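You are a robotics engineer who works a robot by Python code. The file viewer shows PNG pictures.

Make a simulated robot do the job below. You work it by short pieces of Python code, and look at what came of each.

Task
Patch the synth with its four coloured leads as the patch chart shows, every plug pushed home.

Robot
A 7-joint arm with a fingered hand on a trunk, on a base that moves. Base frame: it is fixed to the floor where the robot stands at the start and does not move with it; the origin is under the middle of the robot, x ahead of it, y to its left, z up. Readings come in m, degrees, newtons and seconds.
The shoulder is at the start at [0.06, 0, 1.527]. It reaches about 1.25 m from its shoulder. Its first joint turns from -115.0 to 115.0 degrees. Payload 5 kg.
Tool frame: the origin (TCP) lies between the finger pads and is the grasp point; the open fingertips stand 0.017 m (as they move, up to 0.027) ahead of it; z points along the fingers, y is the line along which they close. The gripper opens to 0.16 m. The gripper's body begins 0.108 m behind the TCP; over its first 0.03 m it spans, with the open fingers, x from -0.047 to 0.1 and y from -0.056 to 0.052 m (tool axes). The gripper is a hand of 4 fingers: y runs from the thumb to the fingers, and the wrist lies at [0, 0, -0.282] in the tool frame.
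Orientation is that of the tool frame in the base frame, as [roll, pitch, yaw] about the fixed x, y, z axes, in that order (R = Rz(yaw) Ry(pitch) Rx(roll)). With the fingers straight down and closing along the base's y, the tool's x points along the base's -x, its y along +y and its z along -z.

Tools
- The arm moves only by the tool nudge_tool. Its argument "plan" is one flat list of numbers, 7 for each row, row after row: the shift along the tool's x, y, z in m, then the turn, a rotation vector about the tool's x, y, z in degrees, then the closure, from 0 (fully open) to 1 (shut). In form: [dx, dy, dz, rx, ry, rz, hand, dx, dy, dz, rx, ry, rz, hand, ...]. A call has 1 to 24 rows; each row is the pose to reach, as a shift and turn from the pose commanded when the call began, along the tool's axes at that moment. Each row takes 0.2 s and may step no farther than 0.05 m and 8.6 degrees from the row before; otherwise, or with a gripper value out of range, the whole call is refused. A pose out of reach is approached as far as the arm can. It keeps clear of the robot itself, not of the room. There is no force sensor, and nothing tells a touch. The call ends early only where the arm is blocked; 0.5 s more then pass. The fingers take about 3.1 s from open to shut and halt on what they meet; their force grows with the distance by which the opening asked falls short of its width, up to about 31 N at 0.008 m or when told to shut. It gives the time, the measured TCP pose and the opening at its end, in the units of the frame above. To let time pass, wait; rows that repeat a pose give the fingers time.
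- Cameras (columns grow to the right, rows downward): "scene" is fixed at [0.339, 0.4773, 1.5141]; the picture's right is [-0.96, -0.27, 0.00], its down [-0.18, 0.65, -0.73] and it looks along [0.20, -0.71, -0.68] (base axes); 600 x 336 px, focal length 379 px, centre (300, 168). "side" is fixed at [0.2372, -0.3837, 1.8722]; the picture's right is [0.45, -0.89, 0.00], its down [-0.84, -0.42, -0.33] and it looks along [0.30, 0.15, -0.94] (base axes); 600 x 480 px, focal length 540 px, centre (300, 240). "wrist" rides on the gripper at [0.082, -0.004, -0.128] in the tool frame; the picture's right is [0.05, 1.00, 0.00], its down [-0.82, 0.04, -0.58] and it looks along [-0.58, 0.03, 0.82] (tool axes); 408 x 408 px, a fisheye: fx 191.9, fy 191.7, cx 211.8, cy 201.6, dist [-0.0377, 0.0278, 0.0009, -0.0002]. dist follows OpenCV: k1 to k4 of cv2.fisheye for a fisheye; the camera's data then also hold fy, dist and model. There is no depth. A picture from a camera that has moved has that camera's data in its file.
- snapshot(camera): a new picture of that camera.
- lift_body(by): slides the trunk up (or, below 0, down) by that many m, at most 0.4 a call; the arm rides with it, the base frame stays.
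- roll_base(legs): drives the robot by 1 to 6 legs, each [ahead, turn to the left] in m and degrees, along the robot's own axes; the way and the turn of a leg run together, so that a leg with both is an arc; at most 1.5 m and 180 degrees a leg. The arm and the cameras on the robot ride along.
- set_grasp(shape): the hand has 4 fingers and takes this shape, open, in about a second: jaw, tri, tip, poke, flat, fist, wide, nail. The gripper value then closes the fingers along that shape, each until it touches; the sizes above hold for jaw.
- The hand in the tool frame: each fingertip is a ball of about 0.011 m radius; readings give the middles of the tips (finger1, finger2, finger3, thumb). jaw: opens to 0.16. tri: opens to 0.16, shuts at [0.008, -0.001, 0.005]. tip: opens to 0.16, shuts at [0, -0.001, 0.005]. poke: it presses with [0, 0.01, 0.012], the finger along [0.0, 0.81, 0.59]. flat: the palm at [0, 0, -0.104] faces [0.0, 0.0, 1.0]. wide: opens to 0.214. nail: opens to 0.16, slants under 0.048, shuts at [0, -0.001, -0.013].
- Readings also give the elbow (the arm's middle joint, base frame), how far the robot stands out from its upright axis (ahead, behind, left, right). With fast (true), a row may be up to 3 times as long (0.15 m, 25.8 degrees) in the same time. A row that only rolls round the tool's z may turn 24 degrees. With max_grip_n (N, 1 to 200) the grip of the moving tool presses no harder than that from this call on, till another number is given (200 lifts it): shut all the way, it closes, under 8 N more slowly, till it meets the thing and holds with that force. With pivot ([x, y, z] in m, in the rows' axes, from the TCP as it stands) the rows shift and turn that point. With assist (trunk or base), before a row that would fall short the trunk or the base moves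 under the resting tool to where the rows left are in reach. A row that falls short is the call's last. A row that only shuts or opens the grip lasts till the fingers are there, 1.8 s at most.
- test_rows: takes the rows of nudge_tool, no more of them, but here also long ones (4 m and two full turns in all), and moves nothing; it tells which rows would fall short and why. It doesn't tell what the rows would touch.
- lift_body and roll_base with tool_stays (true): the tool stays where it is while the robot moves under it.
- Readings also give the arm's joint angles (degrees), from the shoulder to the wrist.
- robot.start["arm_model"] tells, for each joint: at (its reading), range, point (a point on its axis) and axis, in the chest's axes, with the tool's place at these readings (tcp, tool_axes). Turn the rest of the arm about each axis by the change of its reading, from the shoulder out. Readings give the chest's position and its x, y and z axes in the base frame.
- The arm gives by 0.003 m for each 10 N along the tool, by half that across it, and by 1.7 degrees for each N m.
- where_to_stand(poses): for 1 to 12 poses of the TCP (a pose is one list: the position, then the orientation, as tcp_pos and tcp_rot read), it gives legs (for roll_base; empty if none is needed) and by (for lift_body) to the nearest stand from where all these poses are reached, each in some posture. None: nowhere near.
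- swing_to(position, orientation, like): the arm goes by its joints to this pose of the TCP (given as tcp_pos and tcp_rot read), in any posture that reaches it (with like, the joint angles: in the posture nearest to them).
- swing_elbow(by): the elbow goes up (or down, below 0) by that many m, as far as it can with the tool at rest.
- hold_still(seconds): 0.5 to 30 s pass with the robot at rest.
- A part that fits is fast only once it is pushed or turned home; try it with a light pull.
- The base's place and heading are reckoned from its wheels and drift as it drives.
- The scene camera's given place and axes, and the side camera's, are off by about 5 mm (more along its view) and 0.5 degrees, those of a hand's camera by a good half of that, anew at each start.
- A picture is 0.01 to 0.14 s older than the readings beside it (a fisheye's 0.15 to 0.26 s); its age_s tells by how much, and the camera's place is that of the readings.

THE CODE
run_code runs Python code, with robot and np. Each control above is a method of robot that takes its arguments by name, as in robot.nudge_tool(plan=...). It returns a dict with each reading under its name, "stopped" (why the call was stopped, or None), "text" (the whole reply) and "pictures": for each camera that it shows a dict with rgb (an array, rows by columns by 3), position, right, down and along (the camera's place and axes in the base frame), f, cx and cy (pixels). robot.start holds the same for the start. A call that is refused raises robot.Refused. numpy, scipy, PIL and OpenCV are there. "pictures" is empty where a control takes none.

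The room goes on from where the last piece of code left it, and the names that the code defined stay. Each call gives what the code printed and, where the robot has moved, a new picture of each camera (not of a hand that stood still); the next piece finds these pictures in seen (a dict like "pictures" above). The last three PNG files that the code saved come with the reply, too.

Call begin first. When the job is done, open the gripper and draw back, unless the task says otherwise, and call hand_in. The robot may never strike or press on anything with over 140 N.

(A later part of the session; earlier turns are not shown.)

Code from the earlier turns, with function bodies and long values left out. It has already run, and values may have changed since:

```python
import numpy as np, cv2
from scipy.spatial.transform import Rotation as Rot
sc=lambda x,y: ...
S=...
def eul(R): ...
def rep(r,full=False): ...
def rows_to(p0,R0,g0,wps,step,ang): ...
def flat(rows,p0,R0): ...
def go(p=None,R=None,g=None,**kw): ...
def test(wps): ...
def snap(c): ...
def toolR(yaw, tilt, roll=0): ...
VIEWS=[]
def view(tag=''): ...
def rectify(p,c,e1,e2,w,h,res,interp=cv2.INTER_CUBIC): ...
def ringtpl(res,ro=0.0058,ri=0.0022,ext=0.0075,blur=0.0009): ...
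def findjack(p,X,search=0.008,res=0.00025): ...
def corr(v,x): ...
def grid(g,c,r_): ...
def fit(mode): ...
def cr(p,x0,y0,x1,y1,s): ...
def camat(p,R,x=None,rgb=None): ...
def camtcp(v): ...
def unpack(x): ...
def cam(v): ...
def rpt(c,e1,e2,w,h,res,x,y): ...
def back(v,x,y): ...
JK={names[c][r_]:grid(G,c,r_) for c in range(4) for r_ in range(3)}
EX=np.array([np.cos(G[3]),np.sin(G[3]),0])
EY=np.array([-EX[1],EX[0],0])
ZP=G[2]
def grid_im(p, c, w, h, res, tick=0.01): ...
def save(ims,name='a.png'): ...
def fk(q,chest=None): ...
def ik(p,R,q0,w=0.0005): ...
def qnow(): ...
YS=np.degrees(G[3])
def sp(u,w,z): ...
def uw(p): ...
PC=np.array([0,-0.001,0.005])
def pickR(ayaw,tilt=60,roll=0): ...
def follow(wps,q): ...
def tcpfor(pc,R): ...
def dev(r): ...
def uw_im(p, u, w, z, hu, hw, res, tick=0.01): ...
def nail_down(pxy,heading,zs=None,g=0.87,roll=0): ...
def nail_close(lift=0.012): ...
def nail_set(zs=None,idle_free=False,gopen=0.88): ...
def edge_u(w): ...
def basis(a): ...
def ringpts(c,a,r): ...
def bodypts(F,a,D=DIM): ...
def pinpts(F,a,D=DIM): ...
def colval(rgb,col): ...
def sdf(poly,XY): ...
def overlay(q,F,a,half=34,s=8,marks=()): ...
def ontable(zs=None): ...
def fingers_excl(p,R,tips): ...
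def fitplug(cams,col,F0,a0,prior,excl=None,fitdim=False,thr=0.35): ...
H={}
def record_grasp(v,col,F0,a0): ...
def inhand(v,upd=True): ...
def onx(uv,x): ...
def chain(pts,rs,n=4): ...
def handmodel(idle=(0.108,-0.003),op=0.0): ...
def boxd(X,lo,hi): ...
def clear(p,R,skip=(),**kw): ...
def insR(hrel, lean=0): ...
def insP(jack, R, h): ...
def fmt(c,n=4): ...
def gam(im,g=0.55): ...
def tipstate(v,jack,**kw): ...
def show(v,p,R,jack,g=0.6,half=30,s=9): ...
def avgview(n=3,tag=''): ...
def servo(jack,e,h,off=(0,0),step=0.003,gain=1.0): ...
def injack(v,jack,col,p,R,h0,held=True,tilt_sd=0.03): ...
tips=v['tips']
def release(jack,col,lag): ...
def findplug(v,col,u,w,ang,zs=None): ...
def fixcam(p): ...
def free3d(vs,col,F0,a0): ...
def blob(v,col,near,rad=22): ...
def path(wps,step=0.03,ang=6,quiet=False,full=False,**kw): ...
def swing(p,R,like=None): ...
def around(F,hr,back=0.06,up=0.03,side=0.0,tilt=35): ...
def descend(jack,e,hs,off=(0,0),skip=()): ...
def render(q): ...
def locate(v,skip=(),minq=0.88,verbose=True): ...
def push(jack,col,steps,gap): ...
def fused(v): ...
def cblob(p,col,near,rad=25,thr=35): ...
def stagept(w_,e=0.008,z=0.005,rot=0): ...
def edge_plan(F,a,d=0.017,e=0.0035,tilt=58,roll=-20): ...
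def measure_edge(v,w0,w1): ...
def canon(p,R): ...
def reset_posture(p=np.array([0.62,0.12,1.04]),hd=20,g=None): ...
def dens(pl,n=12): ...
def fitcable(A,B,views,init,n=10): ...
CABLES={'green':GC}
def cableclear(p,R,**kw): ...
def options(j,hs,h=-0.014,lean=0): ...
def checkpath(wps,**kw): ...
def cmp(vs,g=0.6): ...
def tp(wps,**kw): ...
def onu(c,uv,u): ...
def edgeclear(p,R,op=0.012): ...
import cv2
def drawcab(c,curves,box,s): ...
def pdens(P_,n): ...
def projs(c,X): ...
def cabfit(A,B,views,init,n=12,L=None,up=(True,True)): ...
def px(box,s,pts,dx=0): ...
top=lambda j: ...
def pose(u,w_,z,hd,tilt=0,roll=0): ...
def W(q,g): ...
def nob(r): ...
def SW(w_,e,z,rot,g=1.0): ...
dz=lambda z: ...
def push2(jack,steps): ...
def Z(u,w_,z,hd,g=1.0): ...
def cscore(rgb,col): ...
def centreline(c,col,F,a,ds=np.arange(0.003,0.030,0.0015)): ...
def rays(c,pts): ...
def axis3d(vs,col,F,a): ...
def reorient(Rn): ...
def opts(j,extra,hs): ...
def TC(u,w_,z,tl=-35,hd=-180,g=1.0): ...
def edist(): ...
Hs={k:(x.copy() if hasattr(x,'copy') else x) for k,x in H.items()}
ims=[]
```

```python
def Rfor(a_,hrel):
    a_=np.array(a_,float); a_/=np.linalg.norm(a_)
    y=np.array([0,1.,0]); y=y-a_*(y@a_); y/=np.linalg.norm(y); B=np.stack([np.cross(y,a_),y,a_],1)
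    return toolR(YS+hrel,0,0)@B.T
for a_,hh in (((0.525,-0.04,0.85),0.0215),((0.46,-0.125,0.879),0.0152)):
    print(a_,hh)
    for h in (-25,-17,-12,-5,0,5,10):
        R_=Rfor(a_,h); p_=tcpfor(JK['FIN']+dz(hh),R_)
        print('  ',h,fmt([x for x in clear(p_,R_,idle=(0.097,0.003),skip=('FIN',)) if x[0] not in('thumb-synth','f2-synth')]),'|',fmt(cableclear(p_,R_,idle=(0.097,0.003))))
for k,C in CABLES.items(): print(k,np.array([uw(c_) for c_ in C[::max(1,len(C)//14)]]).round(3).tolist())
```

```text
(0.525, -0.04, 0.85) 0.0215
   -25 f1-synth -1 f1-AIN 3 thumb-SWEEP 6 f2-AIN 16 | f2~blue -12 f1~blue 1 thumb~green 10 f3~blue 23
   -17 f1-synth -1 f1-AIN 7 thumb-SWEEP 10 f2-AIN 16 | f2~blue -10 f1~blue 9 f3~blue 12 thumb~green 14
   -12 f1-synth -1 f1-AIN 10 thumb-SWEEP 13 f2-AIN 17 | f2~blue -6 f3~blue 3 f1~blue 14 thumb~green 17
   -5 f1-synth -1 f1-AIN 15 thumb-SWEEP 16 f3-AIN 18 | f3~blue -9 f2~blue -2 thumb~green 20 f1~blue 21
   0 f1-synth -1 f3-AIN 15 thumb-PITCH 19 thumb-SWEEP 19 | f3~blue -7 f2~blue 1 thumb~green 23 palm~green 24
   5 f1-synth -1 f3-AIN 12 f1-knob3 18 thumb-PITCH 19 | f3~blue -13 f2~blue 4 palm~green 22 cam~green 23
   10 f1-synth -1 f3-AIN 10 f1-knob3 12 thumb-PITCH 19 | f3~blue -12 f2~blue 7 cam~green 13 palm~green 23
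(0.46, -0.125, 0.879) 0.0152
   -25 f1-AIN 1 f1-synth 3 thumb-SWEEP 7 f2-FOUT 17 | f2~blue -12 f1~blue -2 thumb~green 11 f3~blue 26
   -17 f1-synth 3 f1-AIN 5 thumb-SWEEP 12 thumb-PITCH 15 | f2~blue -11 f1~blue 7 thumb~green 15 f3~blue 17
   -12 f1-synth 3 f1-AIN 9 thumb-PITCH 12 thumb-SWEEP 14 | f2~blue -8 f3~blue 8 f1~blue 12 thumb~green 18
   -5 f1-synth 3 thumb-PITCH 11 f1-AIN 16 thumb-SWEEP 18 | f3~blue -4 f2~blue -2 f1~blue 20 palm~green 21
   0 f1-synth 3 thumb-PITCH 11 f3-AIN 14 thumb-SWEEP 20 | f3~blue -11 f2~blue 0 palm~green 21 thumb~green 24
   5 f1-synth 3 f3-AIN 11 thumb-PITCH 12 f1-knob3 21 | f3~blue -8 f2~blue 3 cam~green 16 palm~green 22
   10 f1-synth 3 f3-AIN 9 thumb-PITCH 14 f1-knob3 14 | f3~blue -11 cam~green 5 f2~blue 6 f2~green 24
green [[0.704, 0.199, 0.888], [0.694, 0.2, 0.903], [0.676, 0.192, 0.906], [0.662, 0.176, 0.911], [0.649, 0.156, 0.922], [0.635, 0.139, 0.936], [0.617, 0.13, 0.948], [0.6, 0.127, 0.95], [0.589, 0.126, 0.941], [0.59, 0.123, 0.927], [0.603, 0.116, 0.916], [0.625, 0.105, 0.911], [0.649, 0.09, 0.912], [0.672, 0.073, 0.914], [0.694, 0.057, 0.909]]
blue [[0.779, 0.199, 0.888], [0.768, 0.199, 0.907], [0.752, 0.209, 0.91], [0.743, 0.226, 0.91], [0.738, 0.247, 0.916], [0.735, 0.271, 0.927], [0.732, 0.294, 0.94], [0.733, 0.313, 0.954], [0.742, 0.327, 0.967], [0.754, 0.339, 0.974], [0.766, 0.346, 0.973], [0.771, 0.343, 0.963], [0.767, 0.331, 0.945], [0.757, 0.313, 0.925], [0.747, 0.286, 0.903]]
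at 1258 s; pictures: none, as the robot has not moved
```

```python
H['a']=np.array([0.525,-0.035,0.8505]); H['a']/=np.linalg.norm(H['a'])
wps=[(tcpfor(sp(0.63,0.35,1.115),insR(30)),insR(30),1.0),(tcpfor(sp(0.67,0.30,1.07),insR(12)),insR(12),1.0)]
checkpath([w_[:2] for w_ in wps],idle=(0.1,0.002))
tp(wps,step=0.02); edist()
v=avgview(2); im=inhand(v,False); save([im])
```

```text
clear: f2~blue 114 thumb~blue 117 thumb-AIN 177 f2-AIN 184 thumb-knob3 184 f2-knob3 206
every row is in reach
fingertips at the last pose, as now bent (base frame): [[0.732, 0.078, 1.06], [0.737, -0.013, 1.07], [0.781, 0.065, 1.092], [0.729, -0.043, 1.07]]
t 1260.4 stop None p [ 0.7323 -0.0258  1.0734] rot [177.6, 31.8, 164.4] w 0.0098 dp_mm [ 1.  -0.7 -0.9] dR [-0.   -0.14 -0.15]
elbow [ 0.4141 -0.0074  1.7427] scene 0.54 side 0.44 [1.8, 39.5, 2.4, 123.8, 25.8, -16.3, -102.4]
inhand dF mm [ 0.68 -0.66  1.1 ] a [ 0.5247 -0.0348  0.8506] bias -0.18
at 1261 s; pictures: scene, wrist, side, a.png
```

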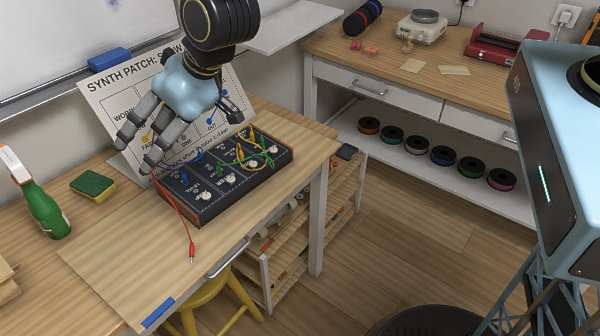

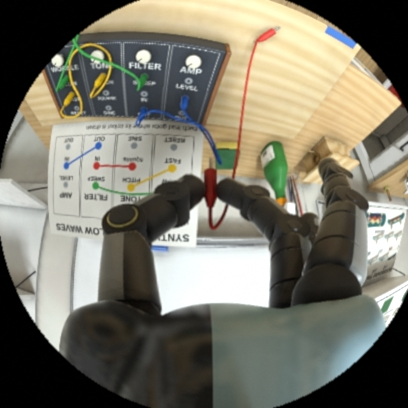

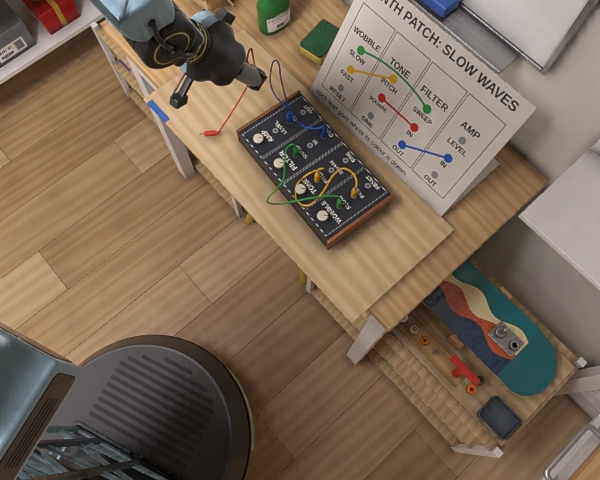

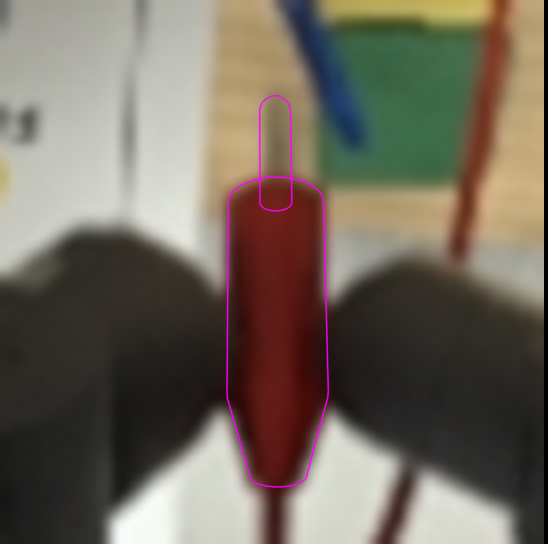

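```python
wps=[(tcpfor(sp(0.675,0.24,1.03),insR(0)),insR(0),1.0),(tcpfor(sp(0.695,0.205,0.985),insR(-12)),insR(-12),1.0)]
checkpath([w_[:2] for w_ in wps],idle=(0.1,0.002))
tp(wps,step=0.02); edist()
v=avgview(2); im=inhand(v,False); save([im,cr(v,100,40,360,300,2)])
```

```text
clear: f3~blue 36 f1~blue 38 thumb-SWEEP 82 f2-SWEEP 83 f1-AIN 91 f2~blue 99
every row is in reach
fingertips at the last pose, as now bent (base frame): [[0.755, -0.026, 0.975], [0.722, -0.112, 0.985], [0.795, -0.059, 1.007], [0.703, -0.136, 0.985]]
t 1265.0 stop None p [ 0.7107 -0.1212  0.9886] rot [177.8, 31.5, 140.8] w 0.0098 dp_mm [-1.9 -0.7 -0.7] dR [0.   0.21 0.15]
elbow [ 0.469  -0.0086  1.6758] scene 0.53 side 0.48 [0.8, 49.7, -3.6, 120.3, 38.9, -21.8, -94.0]
inhand dF mm [ 0.14 -0.53  0.21] a [ 0.5234 -0.0899  0.8473] bias 0.65
at 1266 s; pictures: scene, wrist, side, a.png
```

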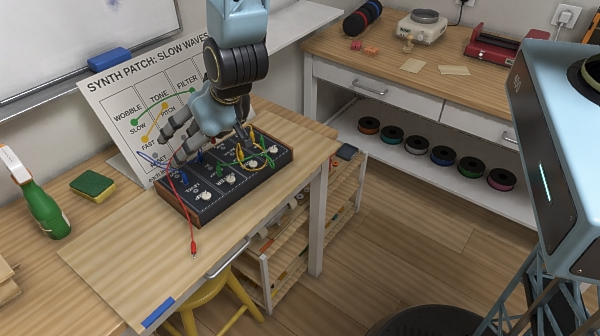

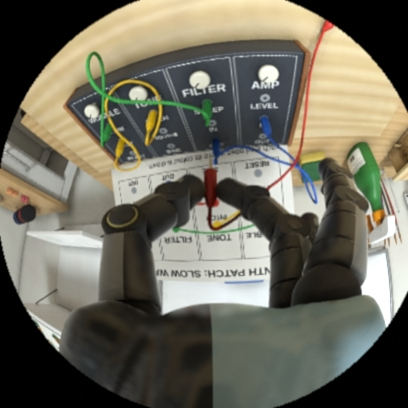

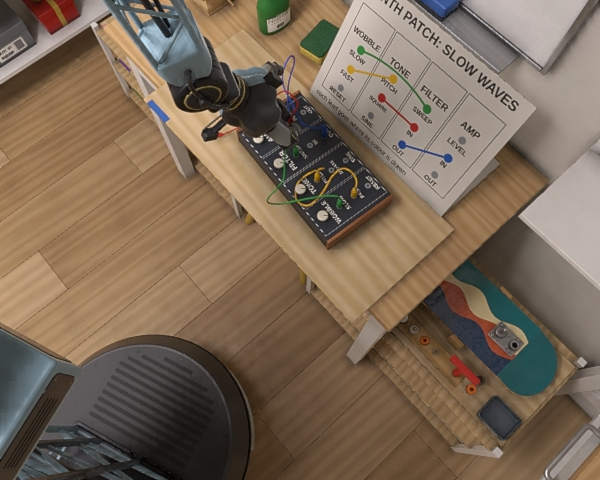

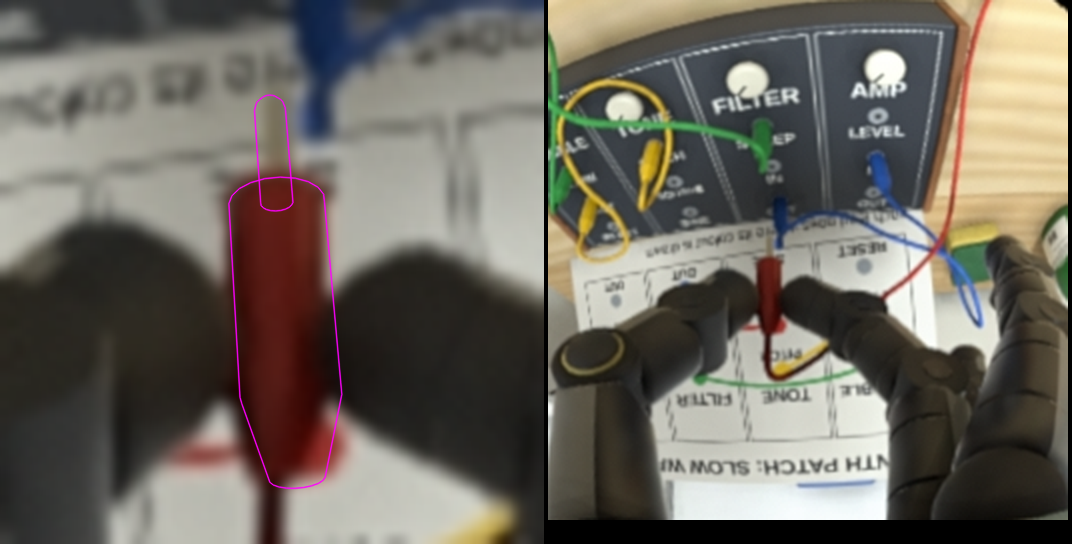

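```python
Ri=insR(-12)
wps=[(tcpfor(sp(0.722,0.1985,0.955),Ri),Ri,1.0),(tcpfor(sp(0.728,0.1985,0.93),Ri),Ri,1.0)]
checkpath([w_[:2] for w_ in wps],idle=(0.1,0.002))
tp(wps,step=0.01)
v=avgview(3); im=inhand(v,False); p,R,e=tipstate(v,'FIN'); save([im,cr(v,100,40,360,300,2),show(v,p,R,'FIN',half=40,s=6)])
```

```text
clear: f1~blue 4 f3~blue 11 thumb-SWEEP 31 f1-AIN 31 f2-SWEEP 35
every row is in reach
fingertips at the last pose, as now bent (base frame): [[0.782, -0.047, 0.92], [0.749, -0.132, 0.93], [0.821, -0.079, 0.952], [0.73, -0.156, 0.93]]
t 1270.3 stop None p [ 0.7395 -0.1408  0.9344] rot [177.8, 31.6, 140.8] w 0.0098 dp_mm [0.2 0.1 0.1] dR [-0.06  0.13  0.15]
inhand dF mm [0.97 0.57 1.58] a [ 0.5252 -0.0017  0.851 ] bias 0.52
loc 25 feat; shift [-0.3 -0.1 -0.3] [ 0.01 -0.06 -0.02] med px 0.05
tip-jack fwd,left,up mm [-13.92  -2.68  43.54] lean fwd,left deg [-0.  0.]
at 1271 s; pictures: scene, wrist, side
```

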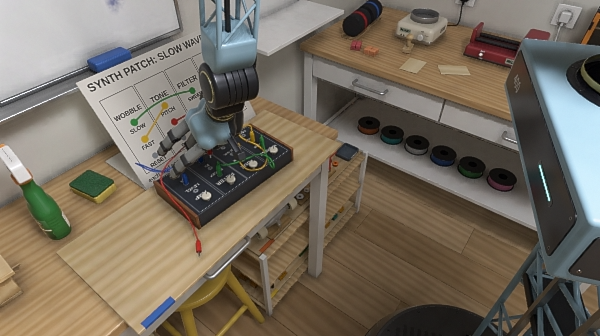

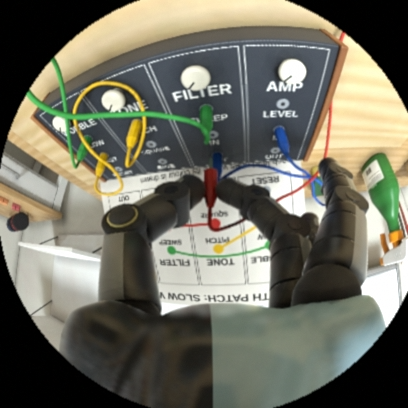

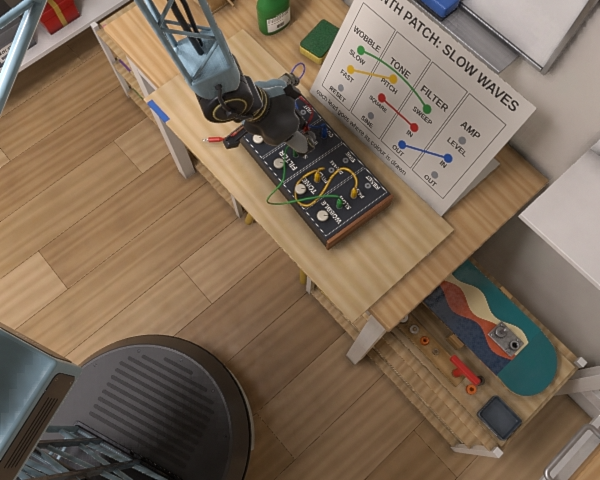

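```python
Ri=insR(-16)
wps=[(tcpfor(sp(0.730,0.1985,0.908),Ri),Ri,1.0),(tcpfor(sp(0.7416,0.1985,0.900),Ri),Ri,1.0)]
checkpath([w_[:2] for w_ in wps],idle=(0.1,0.002))
tp(wps,step=0.005)
v=avgview(3); im=inhand(v,False); p,R,e=tipstate(v,'FIN'); save([im,show(v,p,R,'FIN',half=30,s=9)])
```

```text
clear: f2~blue -13 f1~blue 5 f3~blue 7 f1-AIN 13 thumb-SWEEP 14 f2-FOUT 21
every row is in reach
fingertips at the last pose, as now bent (base frame): [[0.801, -0.056, 0.89], [0.762, -0.139, 0.9], [0.838, -0.091, 0.922], [0.741, -0.161, 0.9]]
t 1274.7 stop None p [ 0.7503 -0.147   0.9023] rot [177.7, 31.4, 136.7] w 0.01 dp_mm [-1.4 -0.2 -2. ] dR [0.15 0.23 0.1 ]
inhand dF mm [0.61 0.04 0.99] a [ 0.5237 -0.071   0.8489] bias 0.84
loc 23 feat; shift [ 0.1 -0.6 -0.2] [ 0.06  0.03 -0.15] med px 0.07
tip-jack fwd,left,up mm [-0.47  0.02 12.85] lean fwd,left deg [-0.2  0. ]
at 1275 s; pictures: scene, wrist, side, a.png
```

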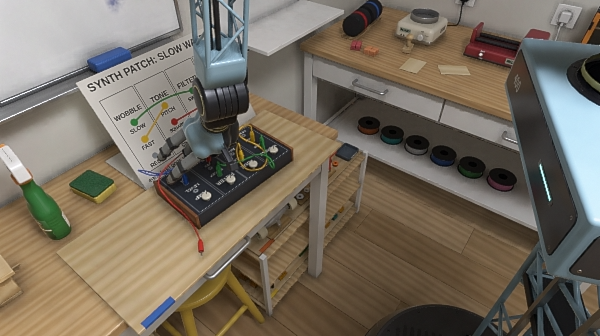

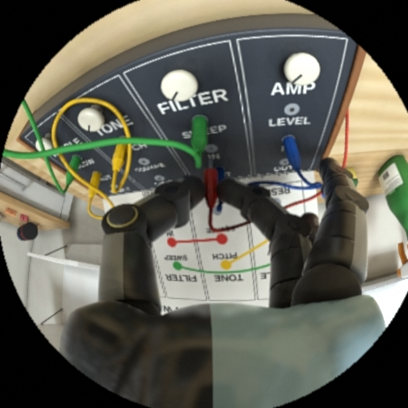

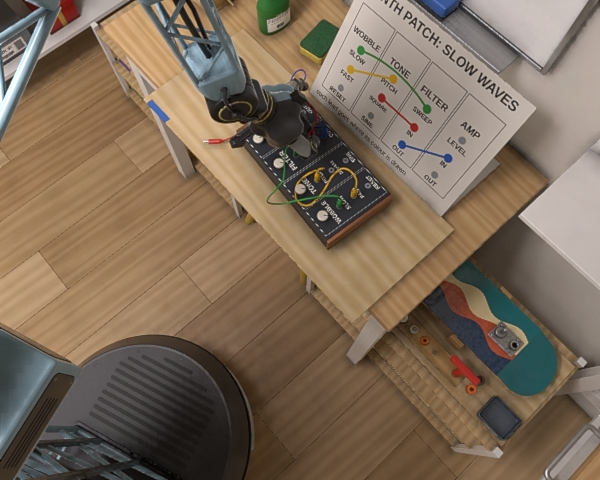

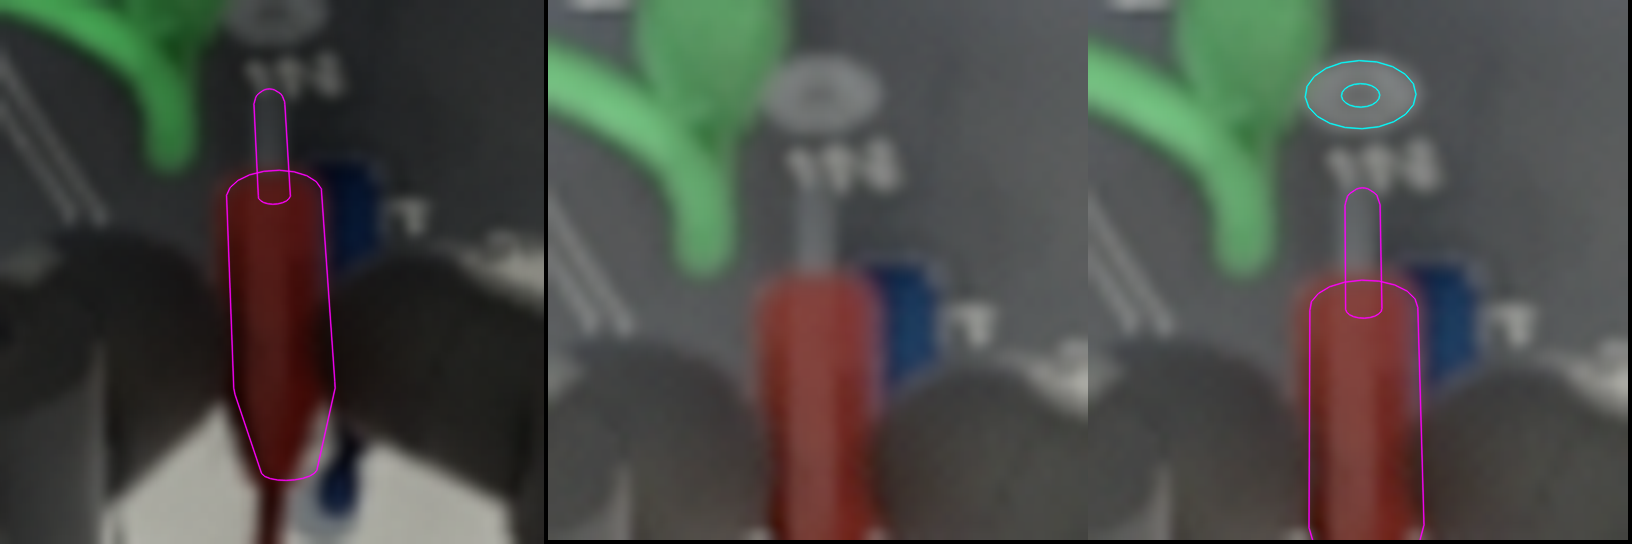

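```python
H['F']=np.array([0.0091+0.0006,-0.0014,0.0183+0.001])
p,R,e=tipstate(v,'FIN',skip=['FIN']); ims=[show(v,p,R,'FIN',half=22,s=9)]
for h in (0.005,0.0015):
    servo('FIN',e,h,gain=0.7); v=avgview(3); p,R,e=tipstate(v,'FIN',skip=['FIN']); ims.append(show(v,p,R,'FIN',half=22,s=9))
save(np.vstack(ims),'b.png')
```

```text
loc 22 feat; shift [ 0.1 -0.6 -0.2] [ 0.06  0.03 -0.15] med px 0.08
tip-jack fwd,left,up mm [-0.42 -0.56 11.97] lean fwd,left deg [-0.2  0. ]
loc 22 feat; shift [ 0.8 -0.4 -0.1] [ 0.04 -0.   -0.1 ] med px 0.07
tip-jack fwd,left,up mm [0.4  0.82 4.88] lean fwd,left deg [-0.2 -0. ]
loc 22 feat; shift [ 0.1 -0.4 -0.7] [ 0.08 -0.02 -0.14] med px 0.08
tip-jack fwd,left,up mm [-0.32 -0.2   2.51] lean fwd,left deg [-0.2  0.1]
at 1281 s; pictures: scene, wrist, side, b.png
```

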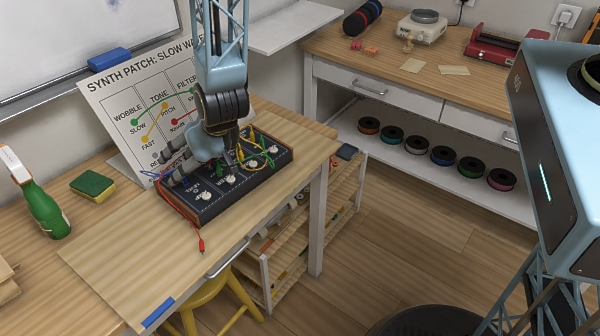

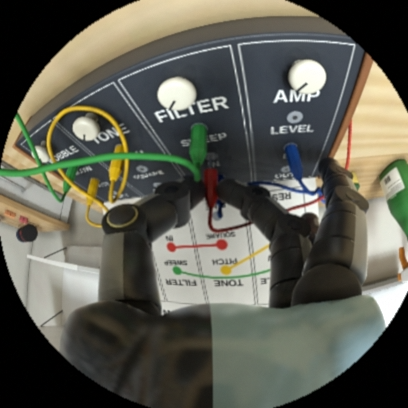

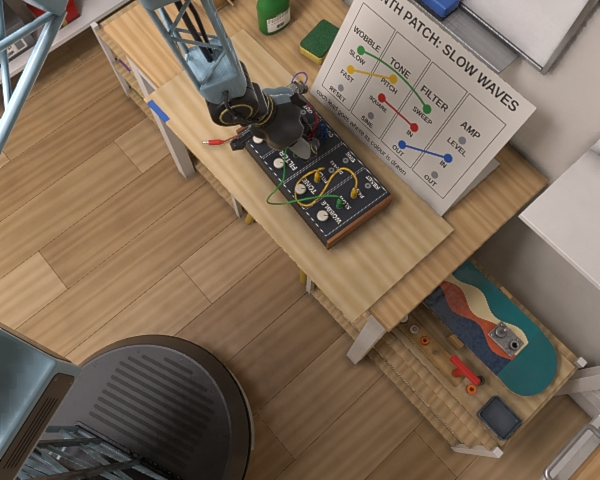

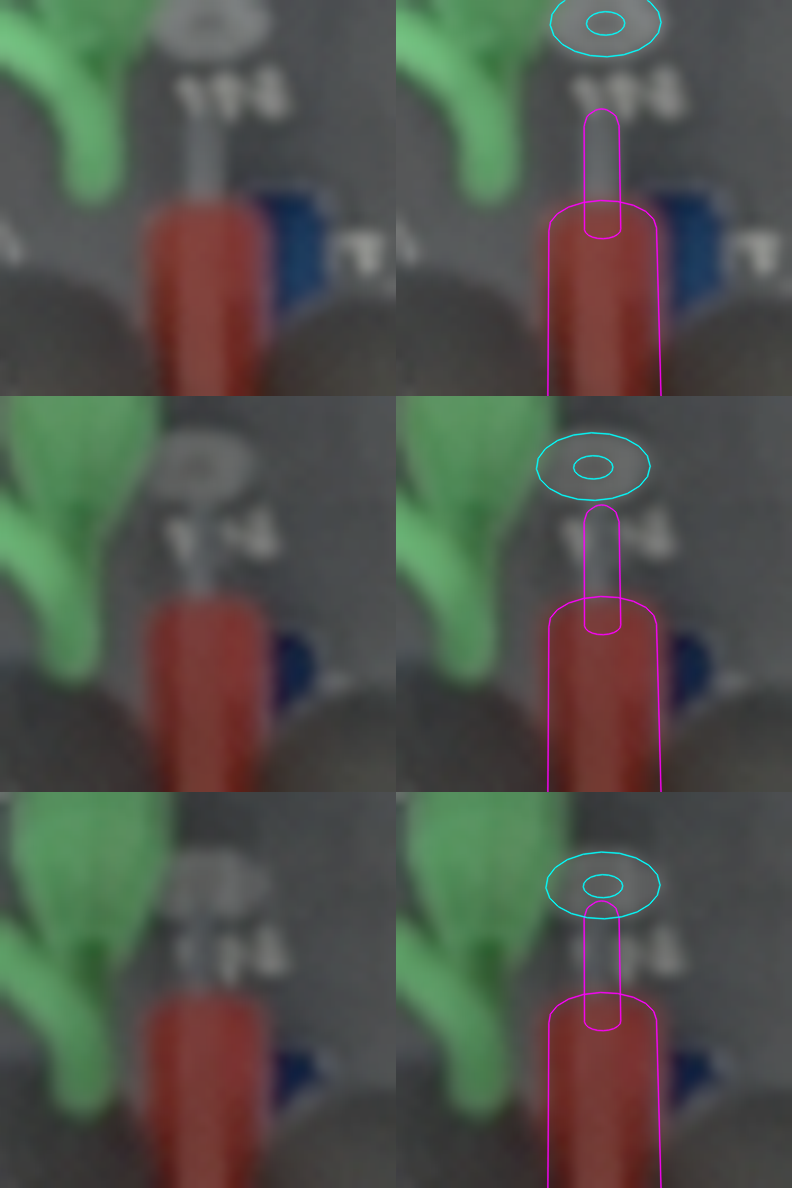

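```python
ims=[]
for h,gn in ((0.0005,0.8),(-0.002,0.0),(-0.0045,0.0)):
    r=servo('FIN',e,h,off=(0,0.0003),gain=gn); v=avgview(3); p,R,e=tipstate(v,'FIN',skip=['FIN']); print('  w',r['gripper_width'],'lag',np.round((p-S['p'])*1000,1),v['tips'][[0,1,3]].round(4).tolist()); ims.append(show(v,p,R,'FIN',half=26,s=8))
save(np.vstack(ims),'b.png')
```

```text
loc 21 feat; shift [-0.1 -0.5  0.5] [ 0.12  0.02 -0.14] med px 0.09
tip-jack fwd,left,up mm [-0.79 -0.94  1.36] lean fwd,left deg [-0.2  0.1]
  w 0.01 lag [-1.1 -0.8  0.6] [[0.0305, 0.1004, 0.002], [0.0001, 0.0127, 0.0052], [0.0004, -0.0185, 0.0044]]
loc 20 feat; shift [-0.6 -0.4 -0.3] [ 0.08  0.08 -0.16] med px 0.07
tip-jack fwd,left,up mm [-0.86 -0.73 -3.14] lean fwd,left deg [-0.3  0. ]
  w 0.0104 lag [-1.  -0.6 -0.6] [[0.0305, 0.1004, 0.002], [0.0001, 0.0127, 0.0052], [0.0004, -0.0185, 0.0044]]
loc 21 feat; shift [-0.  -1.   0.2] [ 0.05  0.1  -0.15] med px 0.08
tip-jack fwd,left,up mm [ 0.3  -0.37 -4.08] lean fwd,left deg [-0.2 -0. ]
  w 0.0106 lag [ 0.1 -1.1 -0.2] [[0.0305, 0.1004, 0.002], [0.0001, 0.0127, 0.0052], [0.0004, -0.0185, 0.0044]]
at 1284 s; pictures: scene, wrist, side, b.png
```

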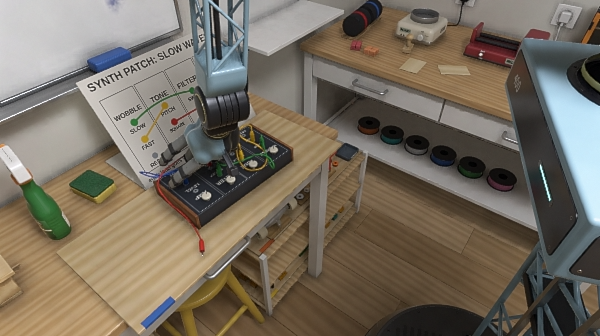

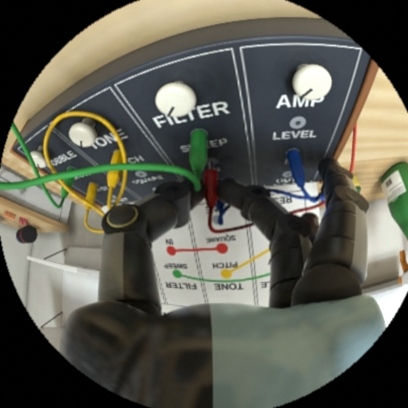

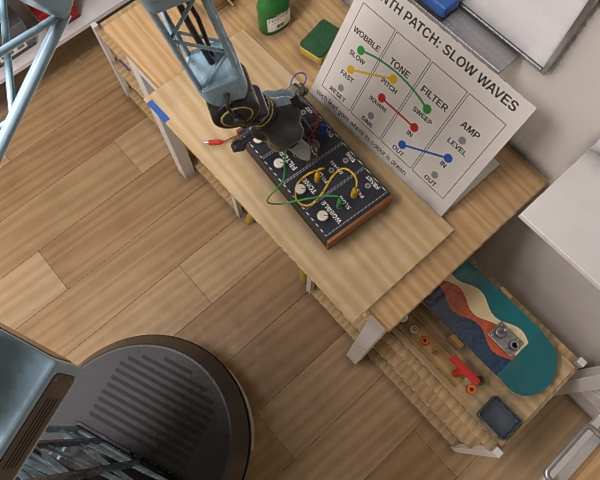

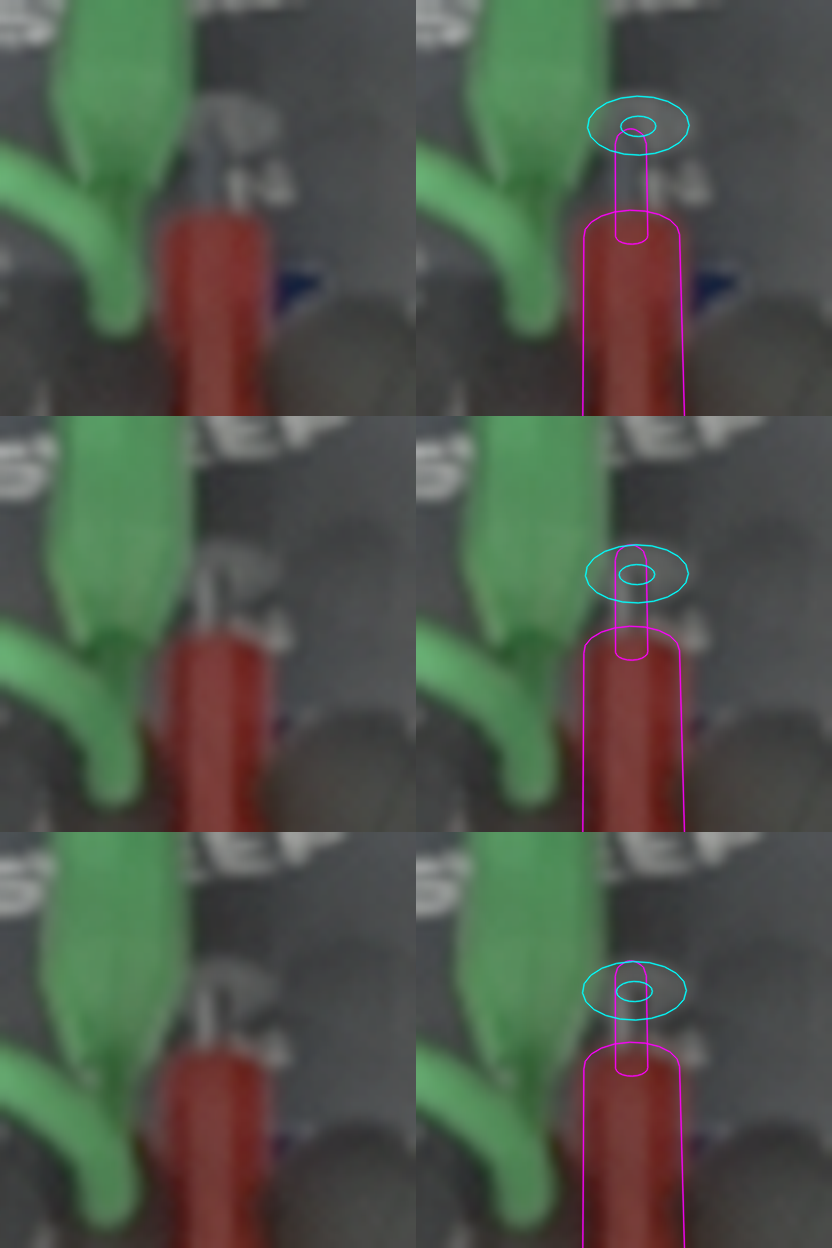

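```python
def state(jack,half=30,s=7):
    v=avgview(3); p,R,e=tipstate(v,jack,skip=[jack]); f1=p+R@v['tips'][0]
    print('  w',S['last']['gripper_width'],'lag',np.round((p-S['p'])*1000,1),np.round(Rot.from_matrix(R@S['R'].T).as_rotvec(degrees=True),2),'pinch',np.round(uw(p+R@PC-JK[jack])*1000,1),'f1 h %.1f'%((f1[2]-ZP)*1000),v['tips'][[0,1,3]].round(4).tolist())
    return v,p,R,e,show(v,p,R,jack,half=half,s=s)
ims=[]
for h in (-0.0065,-0.0085):
    servo('FIN',e,h,off=(0,0.0003),gain=0.3); v,p,R,e,im=state('FIN'); ims.append(im)
save(np.vstack(ims),'b.png')
```

```text
loc 19 feat; shift [-0.6 -0.4  0.3] [ 0.06  0.03 -0.12] med px 0.11
tip-jack fwd,left,up mm [-0.1  -0.33 -6.1 ] lean fwd,left deg [-0.2  0. ]
  w 0.0107 lag [-0.2 -1.1  0.2] [ 0.15  0.15 -0.07] pinch [ 0.6 -0.7 25.2] f1 h 15.4 [[0.0305, 0.1004, 0.002], [0.0001, 0.0127, 0.0052], [0.0004, -0.0185, 0.0044]]
loc 18 feat; shift [-0.1 -0.3  0.6] [ 0.03  0.02 -0.17] med px 0.07
tip-jack fwd,left,up mm [-0.22  0.27 -7.8 ] lean fwd,left deg [-0.1 -0. ]
  w 0.0108 lag [-0.1 -0.6  0.9] [ 0.06  0.09 -0.12] pinch [ 0.6 -0.1 23.5] f1 h 13.6 [[0.0305, 0.1004, 0.002], [0.0001, 0.0127, 0.0052], [0.0002, -0.0176, 0.0021]]
at 1286 s; pictures: scene, wrist, side, b.png
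```

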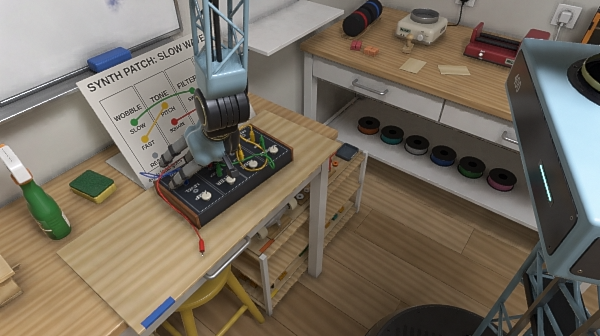

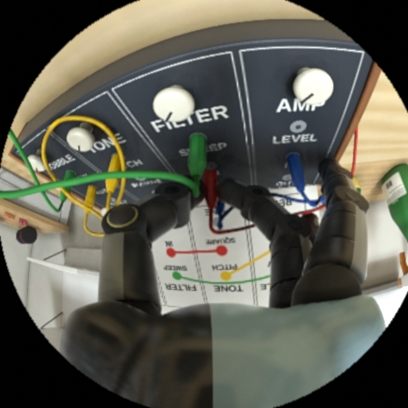

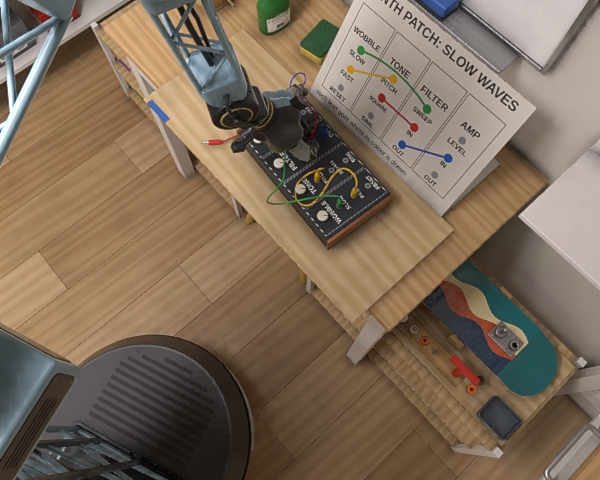

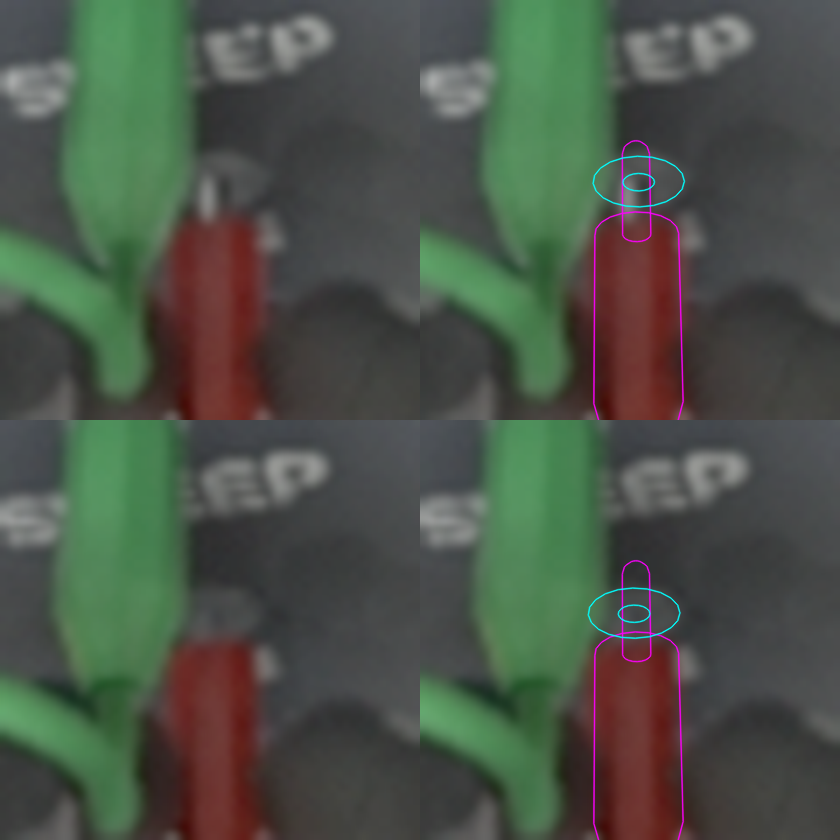

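```python
pcn=S['p']+S['R']@PC
Rn=Rfor((0.475,-0.125,0.871),-16)
print(np.round(Rot.from_matrix(Rn@S['R'].T).as_rotvec(degrees=True),1))
print(fmt([x for x in clear(tcpfor(JK['FIN']+dz(0.0152),Rn),Rn,idle=(0.097,0.003),skip=('FIN',)) if x[0] not in('thumb-synth','f2-synth')]))
path([(tcpfor(pcn,Rn),Rn,1.0)],ang=1.0)
H['a']=Rn.T@np.array([0,0,-1.]); H['F']=PC+H['a']*0.0162
v,p,R,e,im=state('FIN'); F,a,im2=injack(v,'FIN','r',p,R,0.007)
save([im,im2])
```

```text
[ 5.9 -1.2  0.2]
f1-synth 3 f1-AIN 6 thumb-SWEEP 12 thumb-PITCH 14
t 1288.2 stop None p [ 0.752  -0.1483  0.8835] rot [171.9, 28.6, 134.0] w 0.0108 dp_mm [-0.2 -1.3  0.9] dR [-0.21 -0.12  0.06]
loc 21 feat; shift [-0.1 -0.3  0.1] [ 0.07 -0.08  0.  ] med px 0.09
tip-jack fwd,left,up mm [ 0.37 -0.11 -6.91] lean fwd,left deg [0.1 0.1]
  w 0.0108 lag [-0.5 -0.6  0.8] [-0.02 -0.14  0.06] pinch [ 0.2 -0.3 23.3] f1 h 24.2 [[0.0305, 0.1004, 0.002], [0.0001, 0.0127, 0.0052], [0.0002, -0.0176, 0.0021]]
FIN gap mm 7.7 xy [0.1 0.3] lean [-0.3 -1.4] bias 0.23
at 1289 s; pictures: scene, wrist, side, a.png
```

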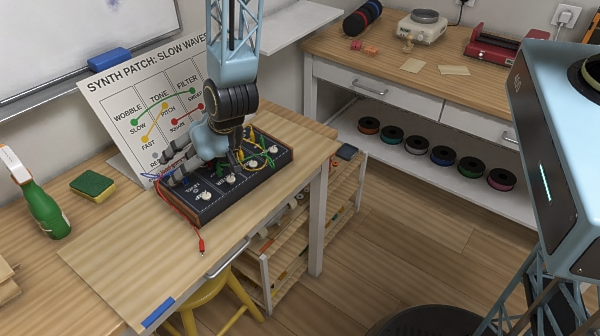

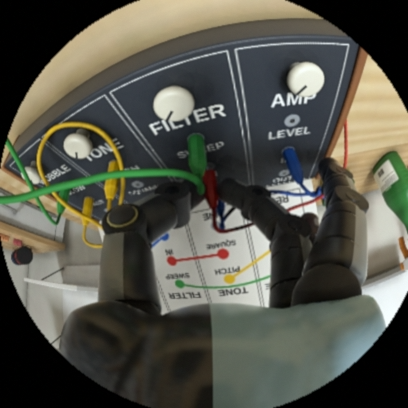

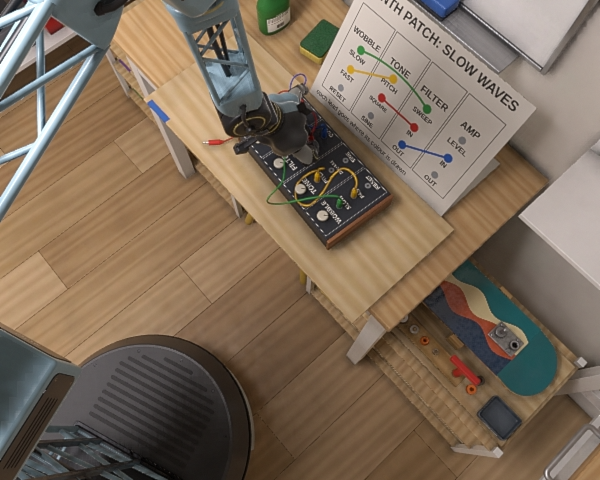

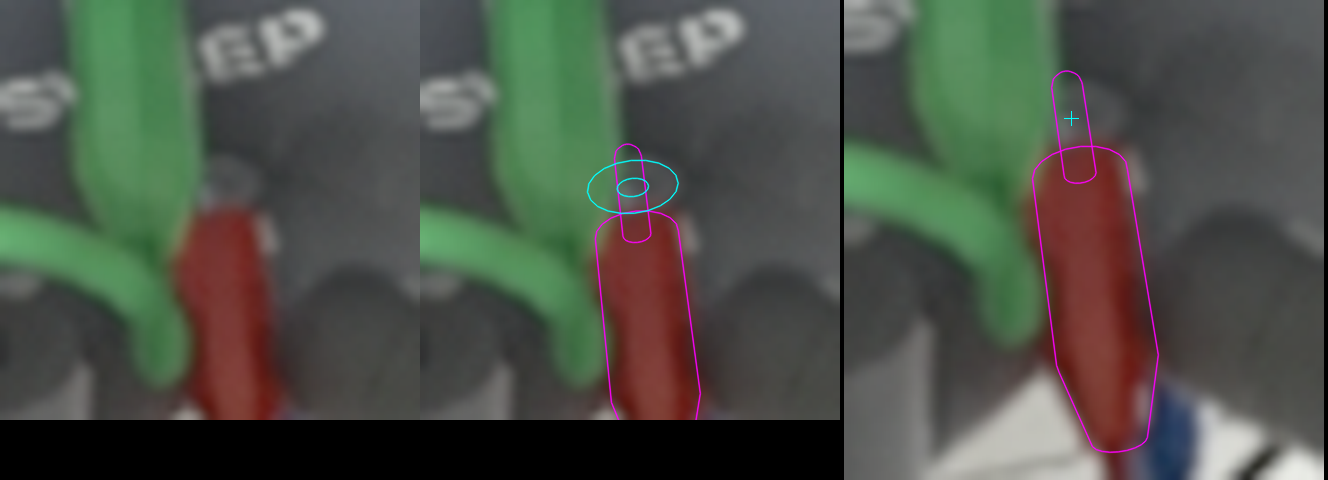

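```python
go(g=1.0,max_grip_n=25); robot.hold_still(seconds=0.6)
ims=[]
for s_ in (0.004,0.004,0.003):
    path([(S['p']+dz(-s_),S['R'],1.0)],step=0.002,quiet=True)
    v,p,R,e,im=state('FIN',half=32,s=6); ims.append(im)
    lag=(p-S['p'])[2]
    if lag>0.006: break
save(np.vstack(ims),'b.png')
```

```text
t 1289.3 stop None p [ 0.7513 -0.1467  0.8836] rot [171.9, 28.5, 134.1] w 0.0095 dp_mm [-0.9  0.3  1. ] dR [-0.14 -0.05  0.16]
loc 21 feat; shift [ 0.   0.  -0.1] [-0.04 -0.08 -0.02] med px 0.1
tip-jack fwd,left,up mm [ 0.1  -0.02 -9.11] lean fwd,left deg [0.2 0.1]
  w 0.0095 lag [-0.7 -0.3  2.5] [-0.13 -0.21  0.03] pinch [-0.  -0.  21.1] f1 h 19.2 [[0.0299, 0.0944, 0.0045], [0.0, 0.012, 0.0052], [0.0, -0.0165, 0.0028]]
loc 20 feat; shift [ 0.1 -0.1  0.3] [-0.06 -0.09 -0.09] med px 0.08
tip-jack fwd,left,up mm [  0.06  -0.19 -12.65] lean fwd,left deg [0.3 0. ]
  w 0.0092 lag [-0.8 -0.3  3. ] [-0.18 -0.22 -0.06] pinch [-0.2 -0.2 17.5] f1 h 15.6 [[0.0299, 0.0944, 0.0045], [0.0, 0.012, 0.0052], [0.0, -0.0165, 0.0028]]
loc 19 feat; shift [-0.5 -0.8  0.6] [-0.11 -0.06 -0.11] med px 0.08
tip-jack fwd,left,up mm [  0.17  -0.17 -14.08] lean fwd,left deg [0.3 0. ]
  w 0.0096 lag [-0.7 -0.4  4.6] [-0.2  -0.22 -0.08] pinch [-0.  -0.2 16.1] f1 h 14.1 [[0.0299, 0.0944, 0.0045], [0.0, 0.012, 0.0052], [0.0, -0.0165, 0.0028]]
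at 1293 s; pictures: scene, wrist, side, b.png
```

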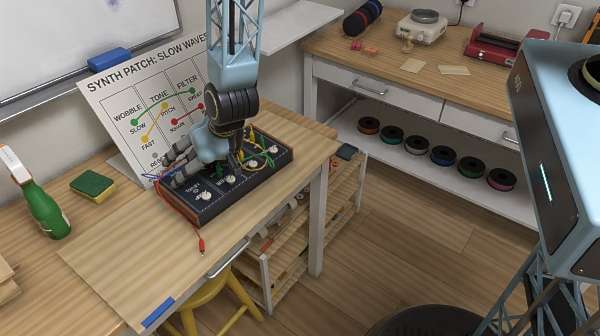

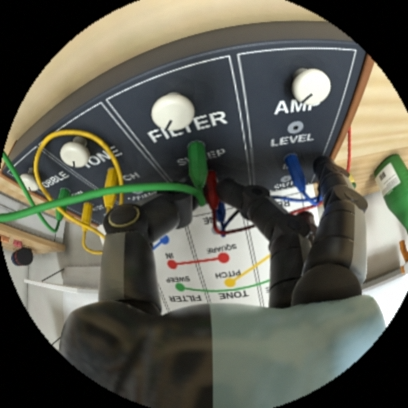

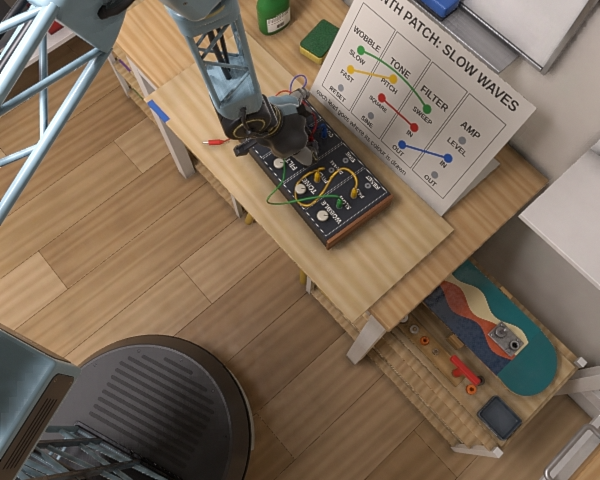

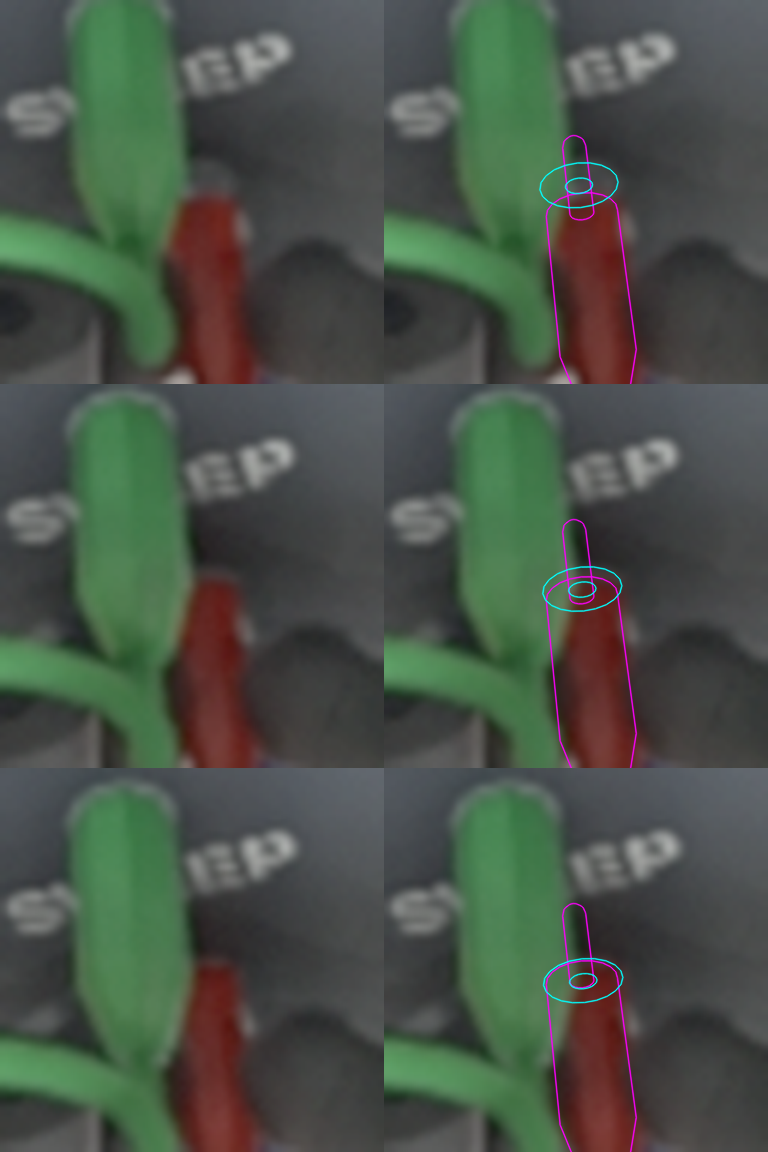

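```python
ims=[]
for s_ in (0.002,0.0015):
    path([(S['p']+dz(-s_),S['R'],1.0)],step=0.002,quiet=True)
    v,p,R,e,im=state('FIN',half=32,s=6); ims.append(im)
    lag=(p-S['p'])[2]
    if lag>0.0068: break
save(np.vstack(ims),'b.png')
```

```text
loc 18 feat; shift [-0.5 -0.8  0.7] [-0.12 -0.03 -0.16] med px 0.07
tip-jack fwd,left,up mm [  0.17  -0.21 -14.36] lean fwd,left deg [0.3 0. ]
  w 0.0097 lag [-0.8 -0.4  6.3] [-0.21 -0.25 -0.08] pinch [-0.1 -0.2 15.8] f1 h 13.9 [[0.0299, 0.0944, 0.0045], [0.0, 0.012, 0.0052], [0.0, -0.0165, 0.0028]]
loc 18 feat; shift [-0.8 -1.   0.5] [-0.04 -0.07 -0.1 ] med px 0.06
tip-jack fwd,left,up mm [ -0.03  -0.36 -14.4 ] lean fwd,left deg [0.3 0.1]
  w 0.0097 lag [-1.  -0.4  7.8] [-0.16 -0.31 -0.02] pinch [-0.3 -0.3 15.8] f1 h 14.0 [[0.0299, 0.0944, 0.0045], [0.0, 0.012, 0.0052], [0.0003, -0.0149, 0.0025]]
at 1295 s; pictures: scene, wrist, side, b.png
```

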